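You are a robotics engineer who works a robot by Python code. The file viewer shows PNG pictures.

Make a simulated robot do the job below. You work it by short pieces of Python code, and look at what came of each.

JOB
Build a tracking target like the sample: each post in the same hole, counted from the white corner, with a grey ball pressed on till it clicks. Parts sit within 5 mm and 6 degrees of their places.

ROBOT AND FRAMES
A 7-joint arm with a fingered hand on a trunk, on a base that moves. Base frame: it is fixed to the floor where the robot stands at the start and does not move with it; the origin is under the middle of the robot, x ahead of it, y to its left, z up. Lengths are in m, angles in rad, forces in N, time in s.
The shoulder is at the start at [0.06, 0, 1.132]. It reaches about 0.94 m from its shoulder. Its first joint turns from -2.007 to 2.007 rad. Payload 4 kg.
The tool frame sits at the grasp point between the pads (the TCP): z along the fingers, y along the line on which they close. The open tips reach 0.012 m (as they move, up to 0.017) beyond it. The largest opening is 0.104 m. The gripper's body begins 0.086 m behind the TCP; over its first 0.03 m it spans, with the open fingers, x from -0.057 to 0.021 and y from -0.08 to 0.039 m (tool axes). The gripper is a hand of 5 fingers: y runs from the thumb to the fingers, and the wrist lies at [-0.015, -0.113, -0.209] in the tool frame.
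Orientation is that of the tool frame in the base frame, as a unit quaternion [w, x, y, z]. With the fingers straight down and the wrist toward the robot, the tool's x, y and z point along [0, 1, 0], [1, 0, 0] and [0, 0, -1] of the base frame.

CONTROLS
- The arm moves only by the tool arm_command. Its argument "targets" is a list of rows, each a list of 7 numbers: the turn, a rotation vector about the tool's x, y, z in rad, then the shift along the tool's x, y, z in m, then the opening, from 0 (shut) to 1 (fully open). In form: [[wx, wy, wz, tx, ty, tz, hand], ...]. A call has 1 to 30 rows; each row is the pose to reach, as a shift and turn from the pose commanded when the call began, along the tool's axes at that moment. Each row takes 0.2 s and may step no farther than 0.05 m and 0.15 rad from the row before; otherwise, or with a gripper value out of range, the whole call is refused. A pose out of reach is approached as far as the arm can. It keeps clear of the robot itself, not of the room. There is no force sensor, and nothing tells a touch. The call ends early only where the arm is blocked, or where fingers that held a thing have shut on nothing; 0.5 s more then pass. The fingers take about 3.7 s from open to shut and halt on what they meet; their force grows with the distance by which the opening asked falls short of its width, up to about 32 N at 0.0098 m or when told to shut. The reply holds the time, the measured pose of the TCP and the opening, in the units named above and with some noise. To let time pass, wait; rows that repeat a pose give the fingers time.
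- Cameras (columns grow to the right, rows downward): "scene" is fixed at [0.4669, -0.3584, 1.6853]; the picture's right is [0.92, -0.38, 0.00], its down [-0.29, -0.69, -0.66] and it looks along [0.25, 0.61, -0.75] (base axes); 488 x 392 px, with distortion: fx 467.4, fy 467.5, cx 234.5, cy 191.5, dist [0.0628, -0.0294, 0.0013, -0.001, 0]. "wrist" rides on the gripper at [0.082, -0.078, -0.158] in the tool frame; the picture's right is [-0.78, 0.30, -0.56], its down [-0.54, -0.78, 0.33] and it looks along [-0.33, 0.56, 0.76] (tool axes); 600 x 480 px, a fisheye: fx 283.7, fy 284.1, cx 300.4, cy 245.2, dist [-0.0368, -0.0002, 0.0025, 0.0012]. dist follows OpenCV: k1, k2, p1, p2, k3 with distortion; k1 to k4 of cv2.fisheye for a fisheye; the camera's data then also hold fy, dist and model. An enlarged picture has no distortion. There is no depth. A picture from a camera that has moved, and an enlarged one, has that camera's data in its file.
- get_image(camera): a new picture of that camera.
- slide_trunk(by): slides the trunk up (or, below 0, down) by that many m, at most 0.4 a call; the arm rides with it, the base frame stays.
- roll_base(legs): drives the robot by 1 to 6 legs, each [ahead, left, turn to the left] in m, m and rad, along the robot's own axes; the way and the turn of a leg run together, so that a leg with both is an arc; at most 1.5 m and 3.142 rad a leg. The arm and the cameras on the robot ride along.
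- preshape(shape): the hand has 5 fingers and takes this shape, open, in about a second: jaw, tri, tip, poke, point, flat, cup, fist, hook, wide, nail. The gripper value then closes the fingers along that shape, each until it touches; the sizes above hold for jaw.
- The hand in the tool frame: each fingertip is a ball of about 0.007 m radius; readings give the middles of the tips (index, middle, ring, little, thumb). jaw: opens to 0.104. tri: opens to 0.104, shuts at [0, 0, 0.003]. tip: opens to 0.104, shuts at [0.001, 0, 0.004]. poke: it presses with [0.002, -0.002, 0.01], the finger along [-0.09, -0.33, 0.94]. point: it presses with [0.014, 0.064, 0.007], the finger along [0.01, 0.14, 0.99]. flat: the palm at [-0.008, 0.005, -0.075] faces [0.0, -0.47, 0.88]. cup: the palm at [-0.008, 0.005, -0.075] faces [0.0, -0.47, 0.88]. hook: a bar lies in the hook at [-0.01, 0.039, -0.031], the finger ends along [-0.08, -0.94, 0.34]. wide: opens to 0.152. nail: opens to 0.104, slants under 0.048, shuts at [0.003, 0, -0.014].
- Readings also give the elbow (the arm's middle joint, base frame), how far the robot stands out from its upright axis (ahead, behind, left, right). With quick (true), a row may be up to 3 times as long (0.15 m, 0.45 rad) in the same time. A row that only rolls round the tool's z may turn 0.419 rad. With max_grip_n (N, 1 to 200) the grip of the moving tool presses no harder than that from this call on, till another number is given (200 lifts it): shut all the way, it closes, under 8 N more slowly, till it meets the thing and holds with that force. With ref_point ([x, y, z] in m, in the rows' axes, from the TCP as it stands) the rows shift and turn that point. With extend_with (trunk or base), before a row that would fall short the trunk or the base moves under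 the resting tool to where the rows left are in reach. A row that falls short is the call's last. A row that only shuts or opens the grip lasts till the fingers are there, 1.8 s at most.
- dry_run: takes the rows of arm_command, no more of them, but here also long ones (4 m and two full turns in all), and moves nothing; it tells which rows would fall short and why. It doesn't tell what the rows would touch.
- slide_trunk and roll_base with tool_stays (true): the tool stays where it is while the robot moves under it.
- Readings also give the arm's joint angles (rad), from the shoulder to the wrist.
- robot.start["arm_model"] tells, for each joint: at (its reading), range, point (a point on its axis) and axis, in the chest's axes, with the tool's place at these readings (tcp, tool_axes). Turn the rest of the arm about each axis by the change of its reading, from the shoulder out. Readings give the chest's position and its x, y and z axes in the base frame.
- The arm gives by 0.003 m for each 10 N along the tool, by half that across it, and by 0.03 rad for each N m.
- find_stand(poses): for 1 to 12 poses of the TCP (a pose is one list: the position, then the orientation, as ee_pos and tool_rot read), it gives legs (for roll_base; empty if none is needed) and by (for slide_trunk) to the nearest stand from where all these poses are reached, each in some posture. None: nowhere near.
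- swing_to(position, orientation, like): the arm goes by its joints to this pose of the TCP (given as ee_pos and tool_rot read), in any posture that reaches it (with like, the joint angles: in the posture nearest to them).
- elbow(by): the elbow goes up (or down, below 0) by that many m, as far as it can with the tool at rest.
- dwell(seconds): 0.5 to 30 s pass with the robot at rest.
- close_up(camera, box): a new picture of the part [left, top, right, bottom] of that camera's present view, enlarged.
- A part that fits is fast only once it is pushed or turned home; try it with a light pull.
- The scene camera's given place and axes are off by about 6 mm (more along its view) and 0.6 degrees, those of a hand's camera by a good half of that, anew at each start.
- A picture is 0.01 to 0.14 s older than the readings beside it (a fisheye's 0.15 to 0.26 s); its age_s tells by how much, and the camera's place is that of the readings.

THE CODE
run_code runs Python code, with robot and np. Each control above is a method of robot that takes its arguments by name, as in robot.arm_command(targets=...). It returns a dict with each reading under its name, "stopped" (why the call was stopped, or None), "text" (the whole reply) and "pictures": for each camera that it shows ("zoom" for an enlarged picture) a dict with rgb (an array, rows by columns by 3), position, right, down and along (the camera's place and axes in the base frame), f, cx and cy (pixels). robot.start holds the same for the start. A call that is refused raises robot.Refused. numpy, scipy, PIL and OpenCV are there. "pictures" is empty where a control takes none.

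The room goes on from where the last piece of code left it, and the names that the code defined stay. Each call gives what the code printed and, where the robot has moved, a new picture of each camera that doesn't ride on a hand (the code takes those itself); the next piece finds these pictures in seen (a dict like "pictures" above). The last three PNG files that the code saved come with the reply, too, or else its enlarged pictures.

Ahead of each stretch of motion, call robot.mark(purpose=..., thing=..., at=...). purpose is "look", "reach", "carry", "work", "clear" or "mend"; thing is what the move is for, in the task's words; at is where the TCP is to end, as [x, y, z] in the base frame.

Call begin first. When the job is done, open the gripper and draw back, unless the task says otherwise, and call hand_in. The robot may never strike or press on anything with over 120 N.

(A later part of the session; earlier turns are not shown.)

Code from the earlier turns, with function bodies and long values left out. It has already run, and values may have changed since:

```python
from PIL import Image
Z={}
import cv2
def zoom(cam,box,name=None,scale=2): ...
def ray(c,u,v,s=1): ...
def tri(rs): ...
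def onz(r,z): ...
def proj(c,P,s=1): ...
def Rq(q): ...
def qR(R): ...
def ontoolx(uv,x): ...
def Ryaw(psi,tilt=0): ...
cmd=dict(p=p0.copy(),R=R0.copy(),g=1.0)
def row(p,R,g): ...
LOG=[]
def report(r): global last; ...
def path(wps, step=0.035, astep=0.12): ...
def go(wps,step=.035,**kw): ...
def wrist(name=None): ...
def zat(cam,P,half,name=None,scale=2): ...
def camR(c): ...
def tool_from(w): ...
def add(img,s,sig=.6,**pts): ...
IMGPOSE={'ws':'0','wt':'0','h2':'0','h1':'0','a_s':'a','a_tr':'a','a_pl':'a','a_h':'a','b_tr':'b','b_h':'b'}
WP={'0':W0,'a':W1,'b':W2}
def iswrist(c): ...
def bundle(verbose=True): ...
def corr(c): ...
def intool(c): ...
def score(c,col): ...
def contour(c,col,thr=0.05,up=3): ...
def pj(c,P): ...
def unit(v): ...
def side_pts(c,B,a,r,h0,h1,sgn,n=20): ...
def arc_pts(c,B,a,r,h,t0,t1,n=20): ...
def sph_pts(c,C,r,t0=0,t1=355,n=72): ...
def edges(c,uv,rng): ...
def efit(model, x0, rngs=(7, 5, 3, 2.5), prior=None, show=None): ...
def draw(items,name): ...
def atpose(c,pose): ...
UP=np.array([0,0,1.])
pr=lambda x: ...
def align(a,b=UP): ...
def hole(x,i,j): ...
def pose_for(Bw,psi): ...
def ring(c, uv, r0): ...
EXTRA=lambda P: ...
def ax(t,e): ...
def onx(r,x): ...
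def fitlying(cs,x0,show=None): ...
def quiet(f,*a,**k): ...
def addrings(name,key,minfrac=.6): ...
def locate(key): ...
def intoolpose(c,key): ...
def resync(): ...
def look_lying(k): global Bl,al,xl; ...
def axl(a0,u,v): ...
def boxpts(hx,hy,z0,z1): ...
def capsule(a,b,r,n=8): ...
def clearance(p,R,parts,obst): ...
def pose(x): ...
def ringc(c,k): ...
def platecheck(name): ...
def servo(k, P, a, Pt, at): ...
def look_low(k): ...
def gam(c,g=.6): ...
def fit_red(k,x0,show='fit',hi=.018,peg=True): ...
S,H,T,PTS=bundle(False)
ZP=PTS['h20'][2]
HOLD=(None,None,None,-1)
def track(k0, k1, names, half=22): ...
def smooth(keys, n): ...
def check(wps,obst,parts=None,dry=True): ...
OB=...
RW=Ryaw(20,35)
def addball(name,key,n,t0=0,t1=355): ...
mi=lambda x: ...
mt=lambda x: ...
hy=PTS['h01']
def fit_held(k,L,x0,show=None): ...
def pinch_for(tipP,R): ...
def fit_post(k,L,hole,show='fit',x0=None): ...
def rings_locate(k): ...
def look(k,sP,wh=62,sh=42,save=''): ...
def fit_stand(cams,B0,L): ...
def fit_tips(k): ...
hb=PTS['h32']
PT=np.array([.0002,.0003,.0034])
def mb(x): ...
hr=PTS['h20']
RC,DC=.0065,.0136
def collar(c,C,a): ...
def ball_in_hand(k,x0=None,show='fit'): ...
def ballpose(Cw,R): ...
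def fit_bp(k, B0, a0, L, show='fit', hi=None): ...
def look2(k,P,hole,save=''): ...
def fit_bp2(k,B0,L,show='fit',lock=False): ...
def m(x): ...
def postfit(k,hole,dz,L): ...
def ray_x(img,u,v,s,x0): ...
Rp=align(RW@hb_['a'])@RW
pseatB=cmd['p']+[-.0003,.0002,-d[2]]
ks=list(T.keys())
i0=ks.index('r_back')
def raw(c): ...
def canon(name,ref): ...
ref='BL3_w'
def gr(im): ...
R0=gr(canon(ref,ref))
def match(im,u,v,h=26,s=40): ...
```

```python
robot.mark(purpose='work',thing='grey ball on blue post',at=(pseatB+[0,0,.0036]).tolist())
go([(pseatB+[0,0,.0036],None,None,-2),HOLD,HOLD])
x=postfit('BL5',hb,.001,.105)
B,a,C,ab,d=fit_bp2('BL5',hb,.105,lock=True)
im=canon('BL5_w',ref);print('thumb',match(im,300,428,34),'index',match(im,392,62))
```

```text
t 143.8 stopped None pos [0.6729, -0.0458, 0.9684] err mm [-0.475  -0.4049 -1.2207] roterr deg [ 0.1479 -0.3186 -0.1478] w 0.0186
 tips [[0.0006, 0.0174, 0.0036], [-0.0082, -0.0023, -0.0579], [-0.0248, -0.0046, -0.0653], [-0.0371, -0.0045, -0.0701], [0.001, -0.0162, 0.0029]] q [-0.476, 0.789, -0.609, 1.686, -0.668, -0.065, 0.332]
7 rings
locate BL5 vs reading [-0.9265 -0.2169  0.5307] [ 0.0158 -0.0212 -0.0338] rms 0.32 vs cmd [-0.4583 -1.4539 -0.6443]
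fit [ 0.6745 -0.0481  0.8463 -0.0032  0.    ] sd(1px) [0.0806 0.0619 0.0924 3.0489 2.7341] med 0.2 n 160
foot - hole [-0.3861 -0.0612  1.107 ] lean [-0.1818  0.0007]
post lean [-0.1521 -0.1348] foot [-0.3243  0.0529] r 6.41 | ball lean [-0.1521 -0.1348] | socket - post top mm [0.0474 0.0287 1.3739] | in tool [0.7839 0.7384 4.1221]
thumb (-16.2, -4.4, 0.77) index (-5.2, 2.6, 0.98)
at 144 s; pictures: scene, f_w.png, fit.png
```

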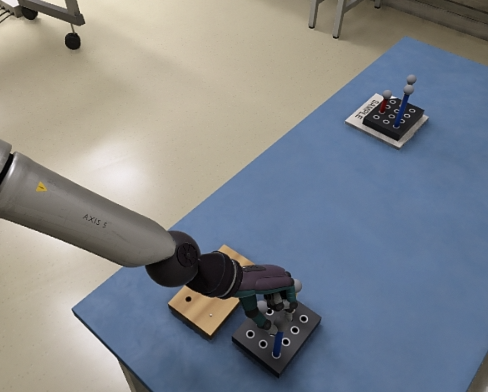

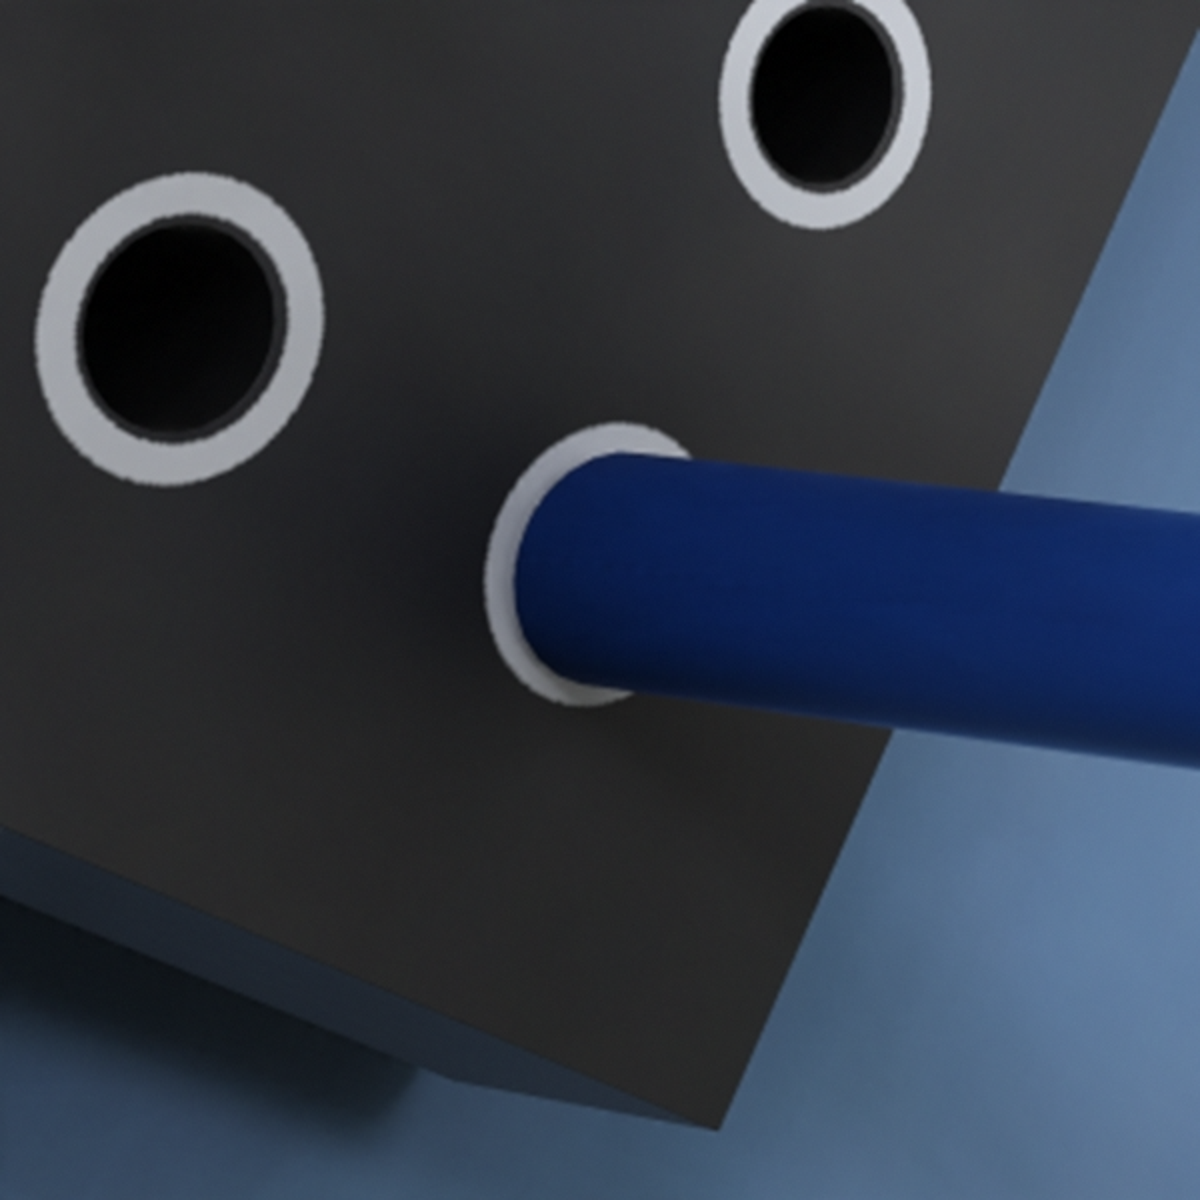

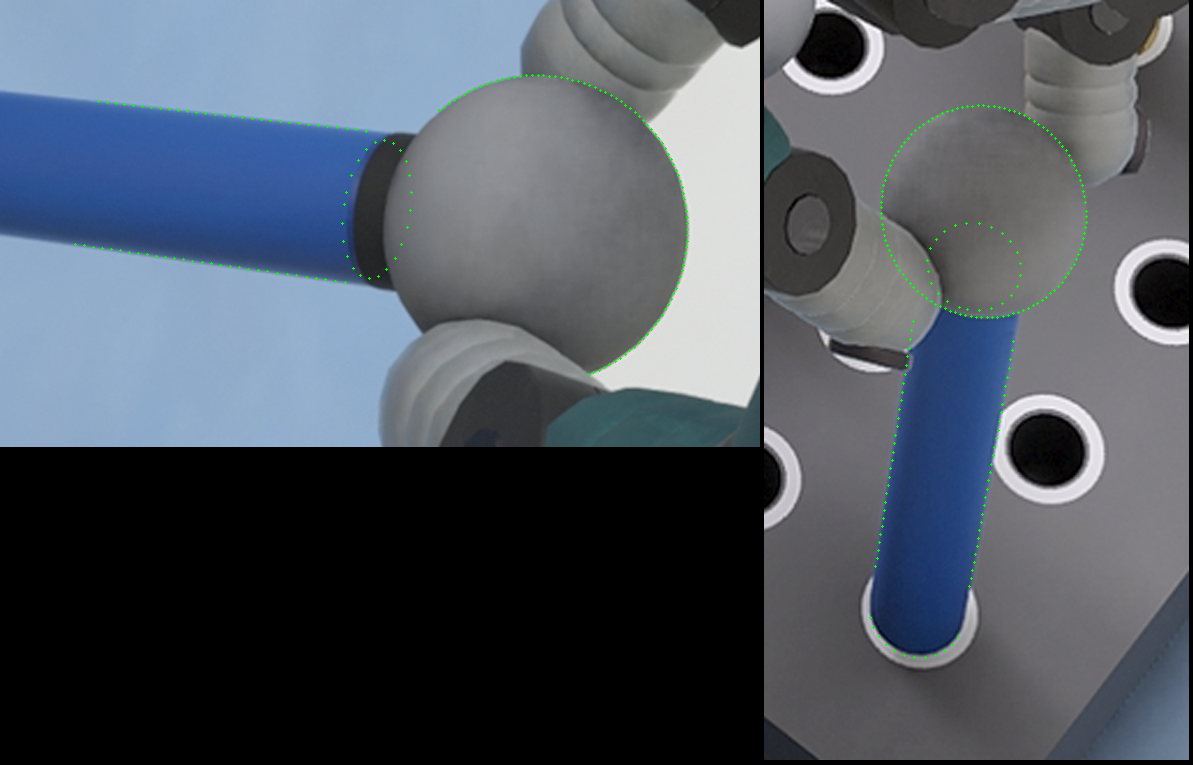

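```python
from PIL import ImageDraw
tiles=[]
for kk,C_ in[('c7',hr+[0,0,.0589]),('r_back',hr+[.0008,.0003,.0585]),('BY3',hy+[0,0,.0893]),('BY4',hy+[.0007,.0005,.0885]),('BL3',hb+[.001,0,.1187]),('BL5',C)]:
    c=atpose(Z[kk+'_w'],T[kk]);u,v=pj(c,C_-[0,0,DC])[0];h=c['f']/.19*.009
    im=Image.fromarray((255*(raw(c)/255.)**.5).astype(np.uint8)).resize((400,400),Image.BICUBIC,box=(u-h,v-h,u+h,v+h));ImageDraw.Draw(im).text((5,5),kk,fill=(255,255,255));tiles.append(np.array(im))
Image.fromarray(np.vstack([np.hstack(tiles[0::2]),np.hstack(tiles[1::2])])).save('collars.png')
pdown=cmd['p']+[.0002,0,-.0028]
robot.mark(purpose='work',thing='blue post with its ball',at=pdown.tolist())
go([(pdown,None,None,-2),HOLD,HOLD])
x=postfit('BL6',hb,.0003,.105)
B,a,C,ab,d=fit_bp2('BL6',hb,.105,lock=True,show=None)
```

```text
t 144.7 stopped None pos [0.6736, -0.0456, 0.9682] err mm [ 0.025  -0.2049  1.3793] roterr deg [ 0.1479 -0.3186 -0.1478] w 0.0186
 tips [[0.0006, 0.0174, 0.0036], [-0.0082, -0.0023, -0.0579], [-0.0248, -0.0046, -0.0653], [-0.0371, -0.0045, -0.0701], [0.001, -0.0162, 0.0029]] q [-0.482, 0.794, -0.616, 1.686, -0.665, -0.068, 0.333]
7 rings
locate BL6 vs reading [-0.4227 -0.4103  0.0595] [ 0.0141 -0.0223 -0.0627] rms 0.27 vs cmd [-0.7999 -1.0395  0.8666]
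fit [ 0.6745 -0.0481  0.8453 -0.0043  0.0031] sd(1px) [0.0776 0.0624 0.0968 3.0833 2.8049] med 0.2 n 160
foot - hole [-0.38   -0.0256  0.0706] lean [-0.2445  0.179 ]
post lean [-0.2322  0.0796] foot [-0.3173  0.0553] r 6.41 | ball lean [-0.2322  0.0796] | socket - post top mm [0.0642 0.0015 0.042 ] | in tool [0.8139 0.7365 4.1547]
at 145 s; pictures: scene, collars.png, f_w.png
```

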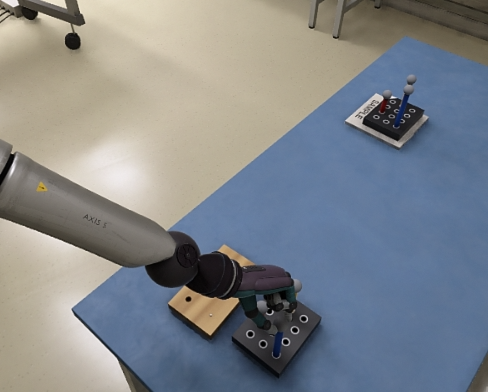

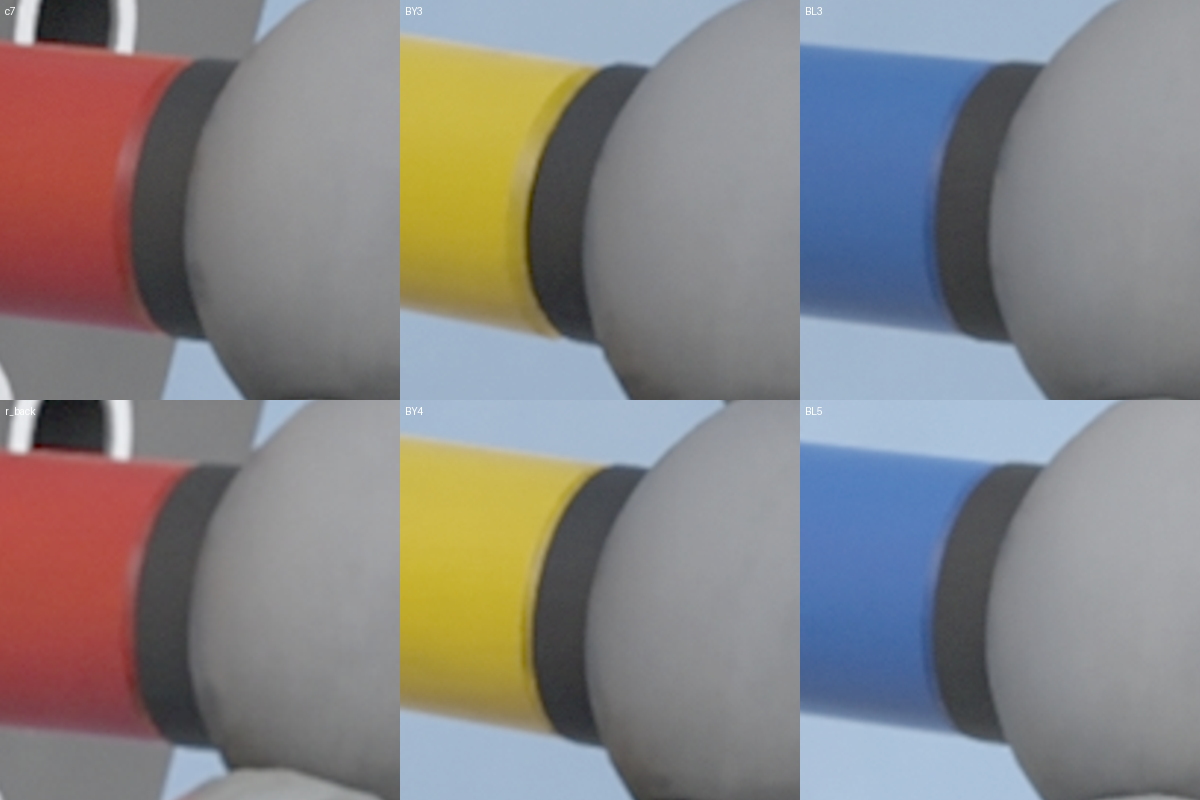

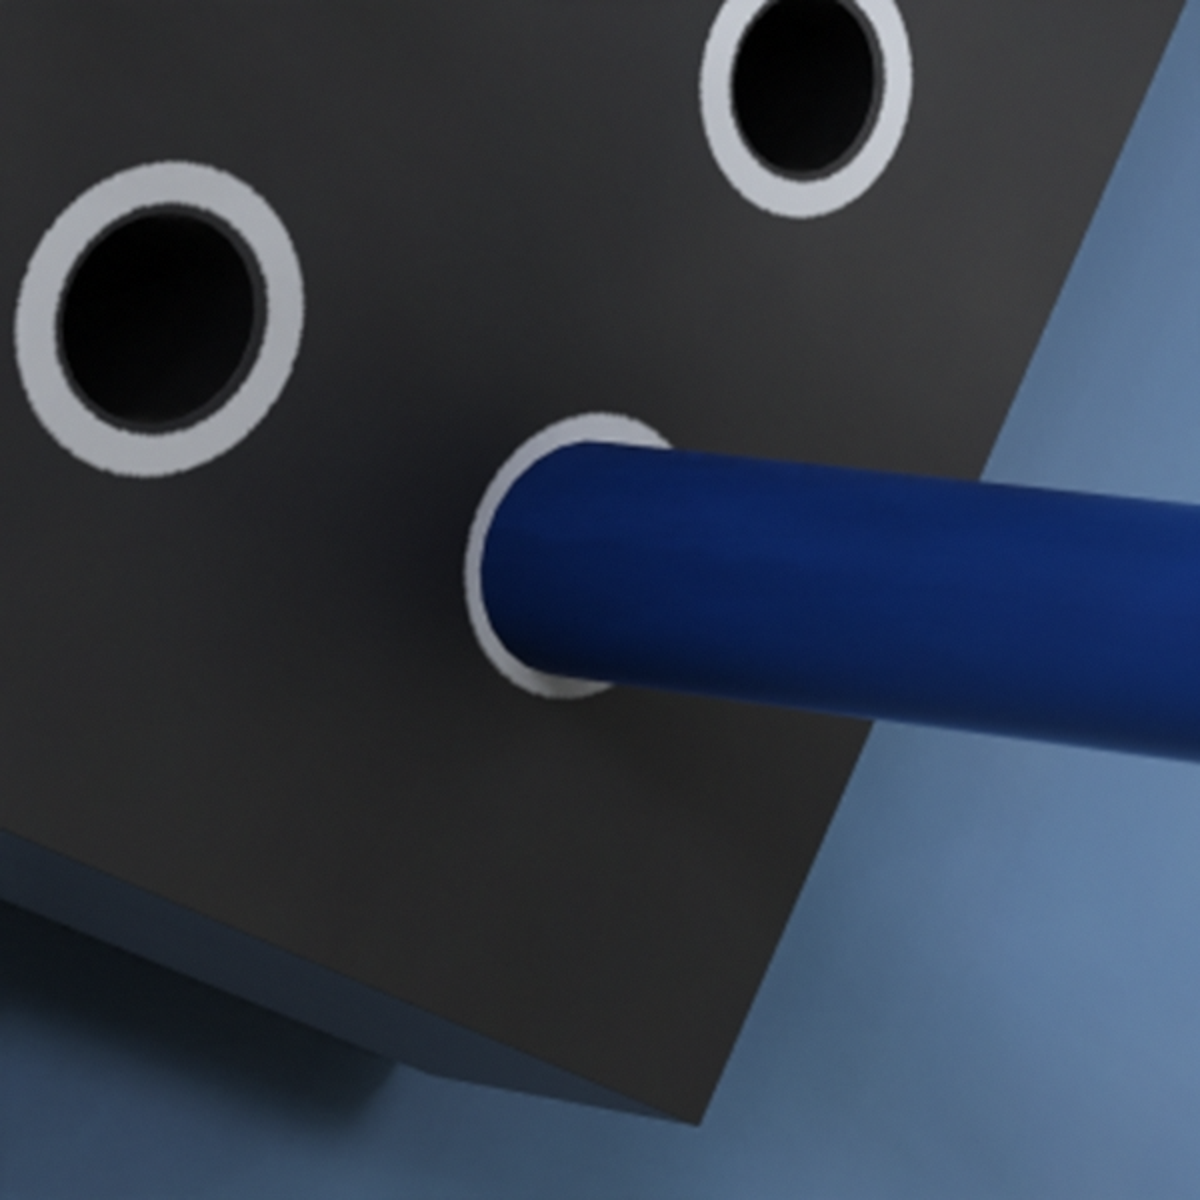

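```python
OB['blue']=(hb,.84,.964,.0125)
pp=cmd['p']+cmd['R']@PT;pend=pp+[-.06,.14,.09]
robot.mark(purpose='clear',thing='tracking target',at=(pend-RW@PT).tolist())
go([(None,None,.38,-1)],max_grip_n=5)
w=smooth([(pp+[-.005,.014,.018],Rp,.42),(pend,RW,.85)],9)
check(w,OB)
go(w+[HOLD])
Z['fin']=zoom('scene',[228,272,332,382],'fin');platecheck('fin')
Z['smp']=zoom('scene',[345,68,435,150],'smp')
Z['finw']=zat('wrist',(hr+hy+hb)/3+[0,0,.05],85,'finw')
```

```text
t 146.2 stopped None pos [0.6735, -0.0456, 0.968] err mm [-0.075  -0.2049  1.1793] roterr deg [ 0.1479 -0.3186 -0.1478] w 0.0412
 tips [[0.0, 0.0266, 0.0032], [-0.0093, -0.0036, -0.0487], [-0.0249, -0.0067, -0.0555], [-0.0371, -0.008, -0.0621], [-0.0005, -0.0278, 0.0033]] q [-0.482, 0.794, -0.616, 1.686, -0.665, -0.068, 0.333]
{'red': (66, 0), 'yel': (54, 0), 'blue': (1, 0), 'table': (138, 0)}
max step 0.002509570348567053 0.02731342830383058
every row is in reach
t 148.7 stopped None pos [0.6146, 0.0933, 1.055] err mm [ 0.9933 -1.2917 -1.838 ] roterr deg [ 0.0674  0.0773 -0.295 ] w 0.0888
 tips [[0.0002, 0.0513, 0.0037], [-0.0093, -0.0044, -0.0468], [-0.025, -0.0076, -0.055], [-0.0371, -0.008, -0.0621], [0.0004, -0.0512, 0.0038]] q [-0.819, 0.531, -0.597, 1.745, -0.742, 0.326, 0.475]
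fin [('h00', array([-0. , -0.1])), ('h02', array([-0.1,  0.1])), ('h12', array([-0.1,  0.1])), ('h21', array([-0.4,  0. ])), ('h22', array([0., 0.])), ('h30', array([-0.2, -0.1])), ('h31', array([-0.1, -0. ]))]
at 149 s; pictures: scene, fin.png, smp.png, finw.png
```

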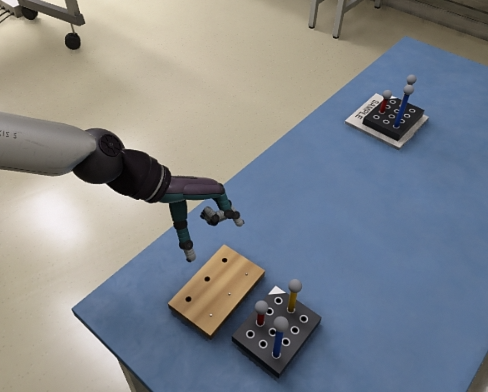

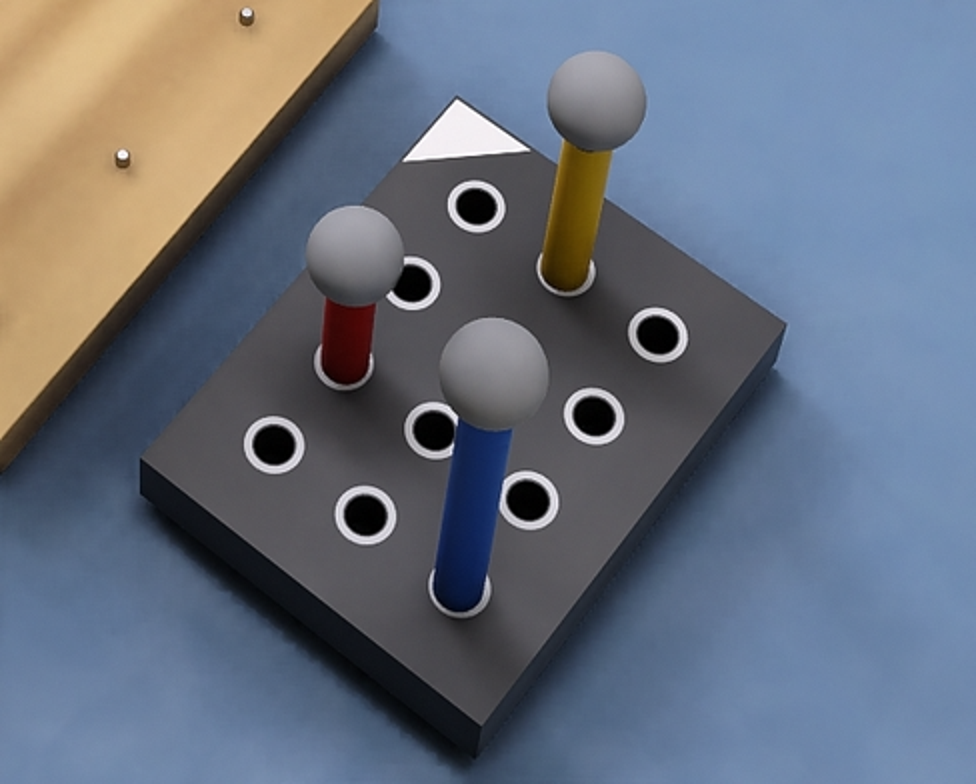

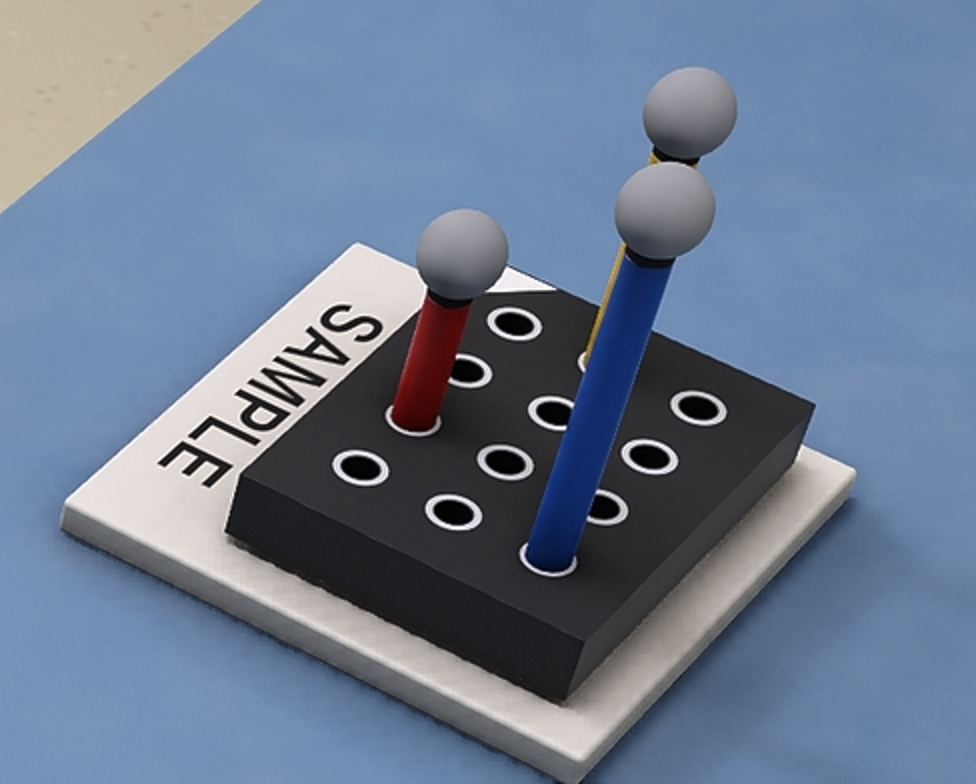

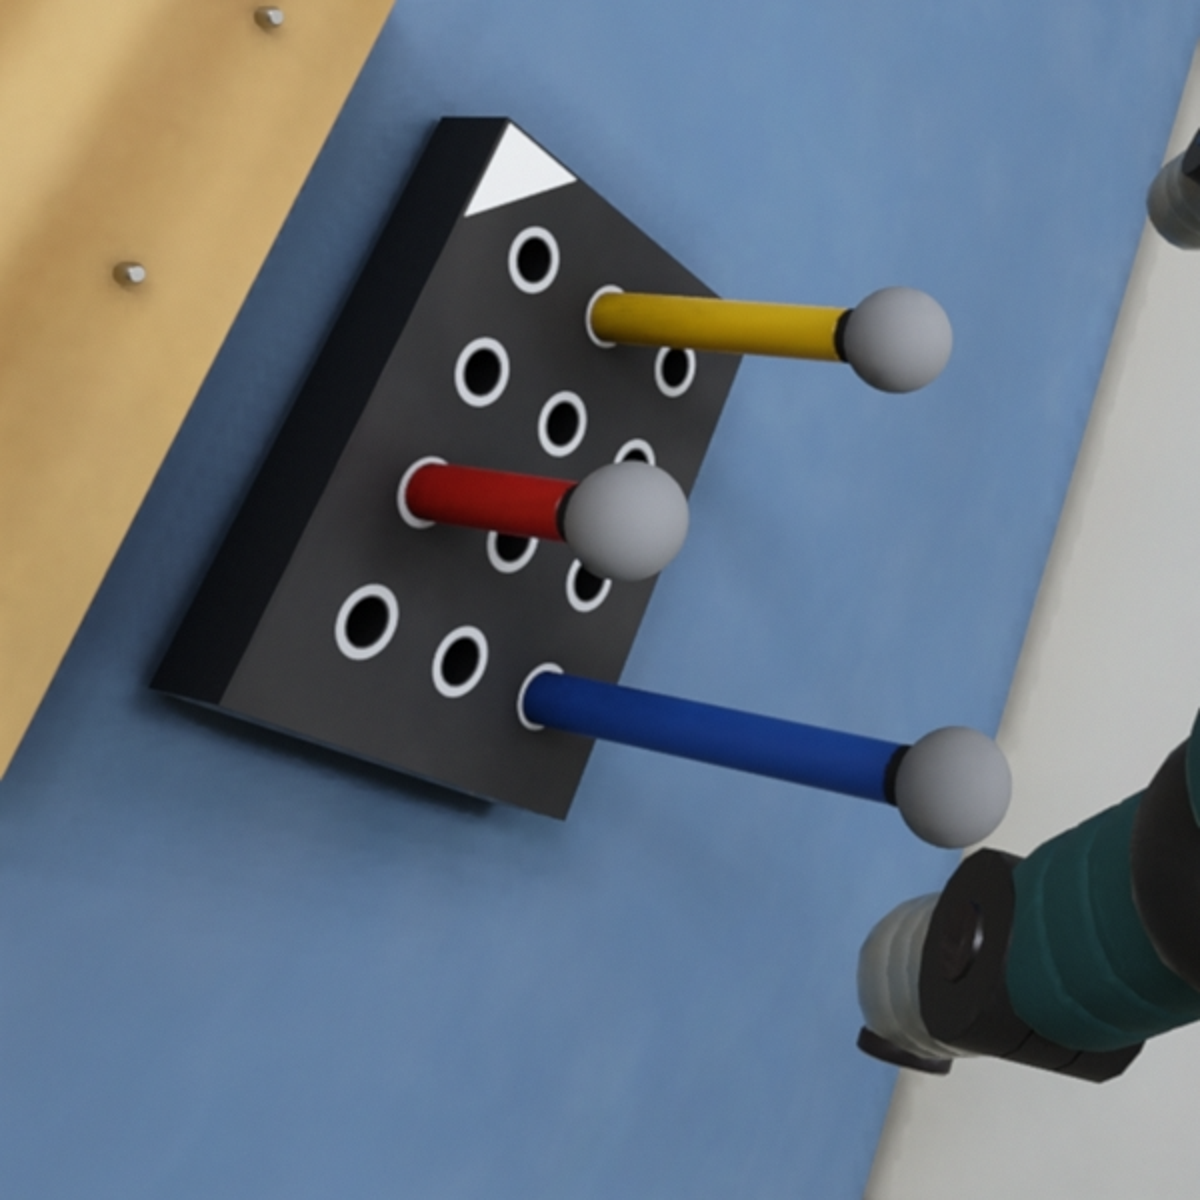

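```python
k='FIN';WP[k]=wrist();Z[k+'_W']=zoom('wrist',[130,130,400,400]);Z[k+'_w']=zat('wrist',(hr+hy+hb)/3+[0,0,.05],85)
for s in 'wW': IMGPOSE[k+'_'+s]=k
rings_locate(k);cw=atpose(Z[k+'_w'],T[k]);cs=corr(Z['fin']);dr=[]
for n,h,L in(('red',hr,.045),('yellow',hy,.075),('blue',hb,.105)):
    C0=h+[0,0,L+DC];m=lambda x:[(c,sph_pts(c,x,.01247,0,355,90)) for c in(cw,cs)]
    x=quiet(efit,m,C0);dr+=m(x);print(n,'ball off its place mm',((x-C0)*1e3).round(2),'lean deg <=',np.degrees(np.linalg.norm((x-C0)[:2])/(L+DC)).round(2))
draw(dr,'fit')
```

```text
15 rings
locate FIN vs reading [-0.1461 -0.589   1.0518] [-0.0462 -0.0706  0.0096] rms 0.69 vs cmd [ 0.4982 -2.312  -1.0032]
red ball off its place mm [ 0.31  0.12 -0.05] lean deg <= 0.32
yellow ball off its place mm [-0.43  0.15 -0.02] lean deg <= 0.3
blue ball off its place mm [-0.41  0.12  0.12] lean deg <= 0.21
at 149 s; pictures: fit.png
```

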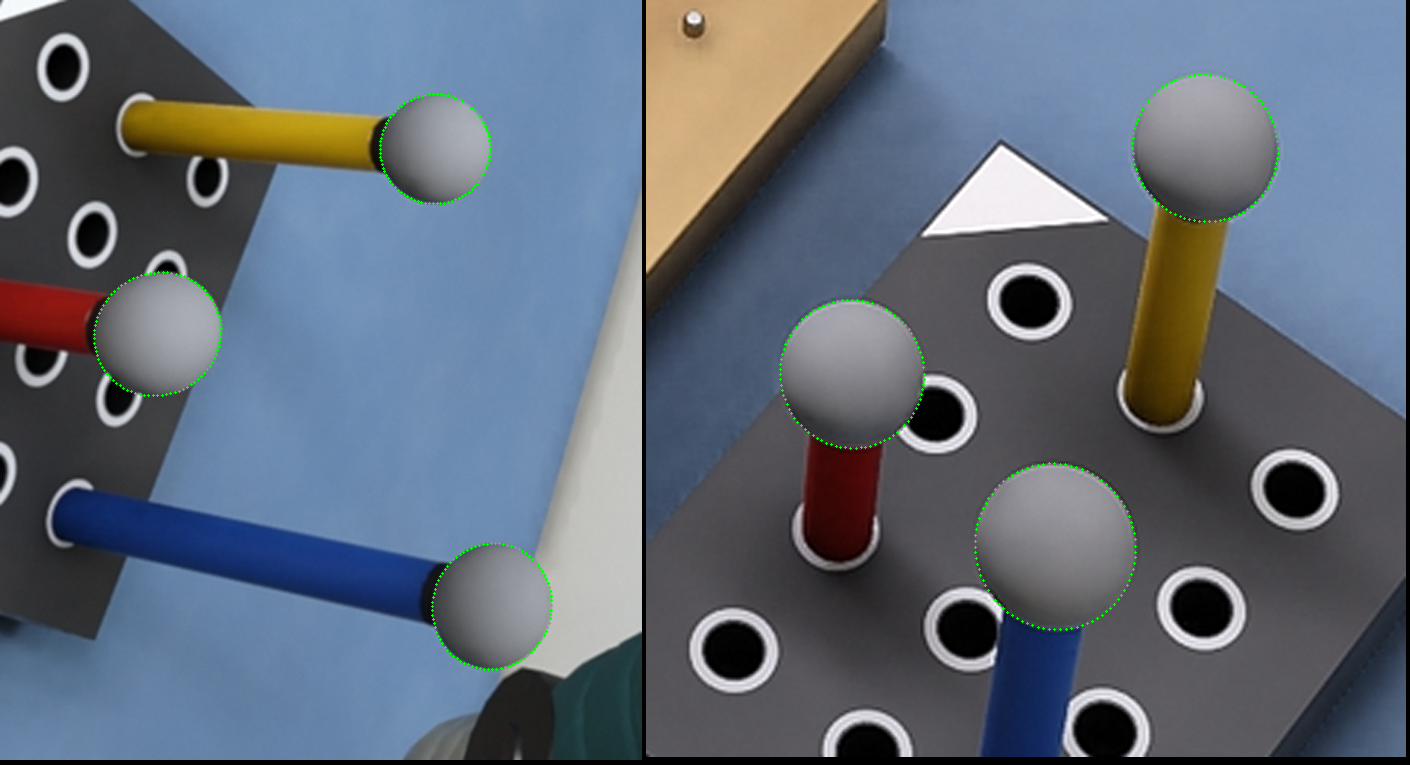

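Request:
hand_in()

```text
Handed in.
```

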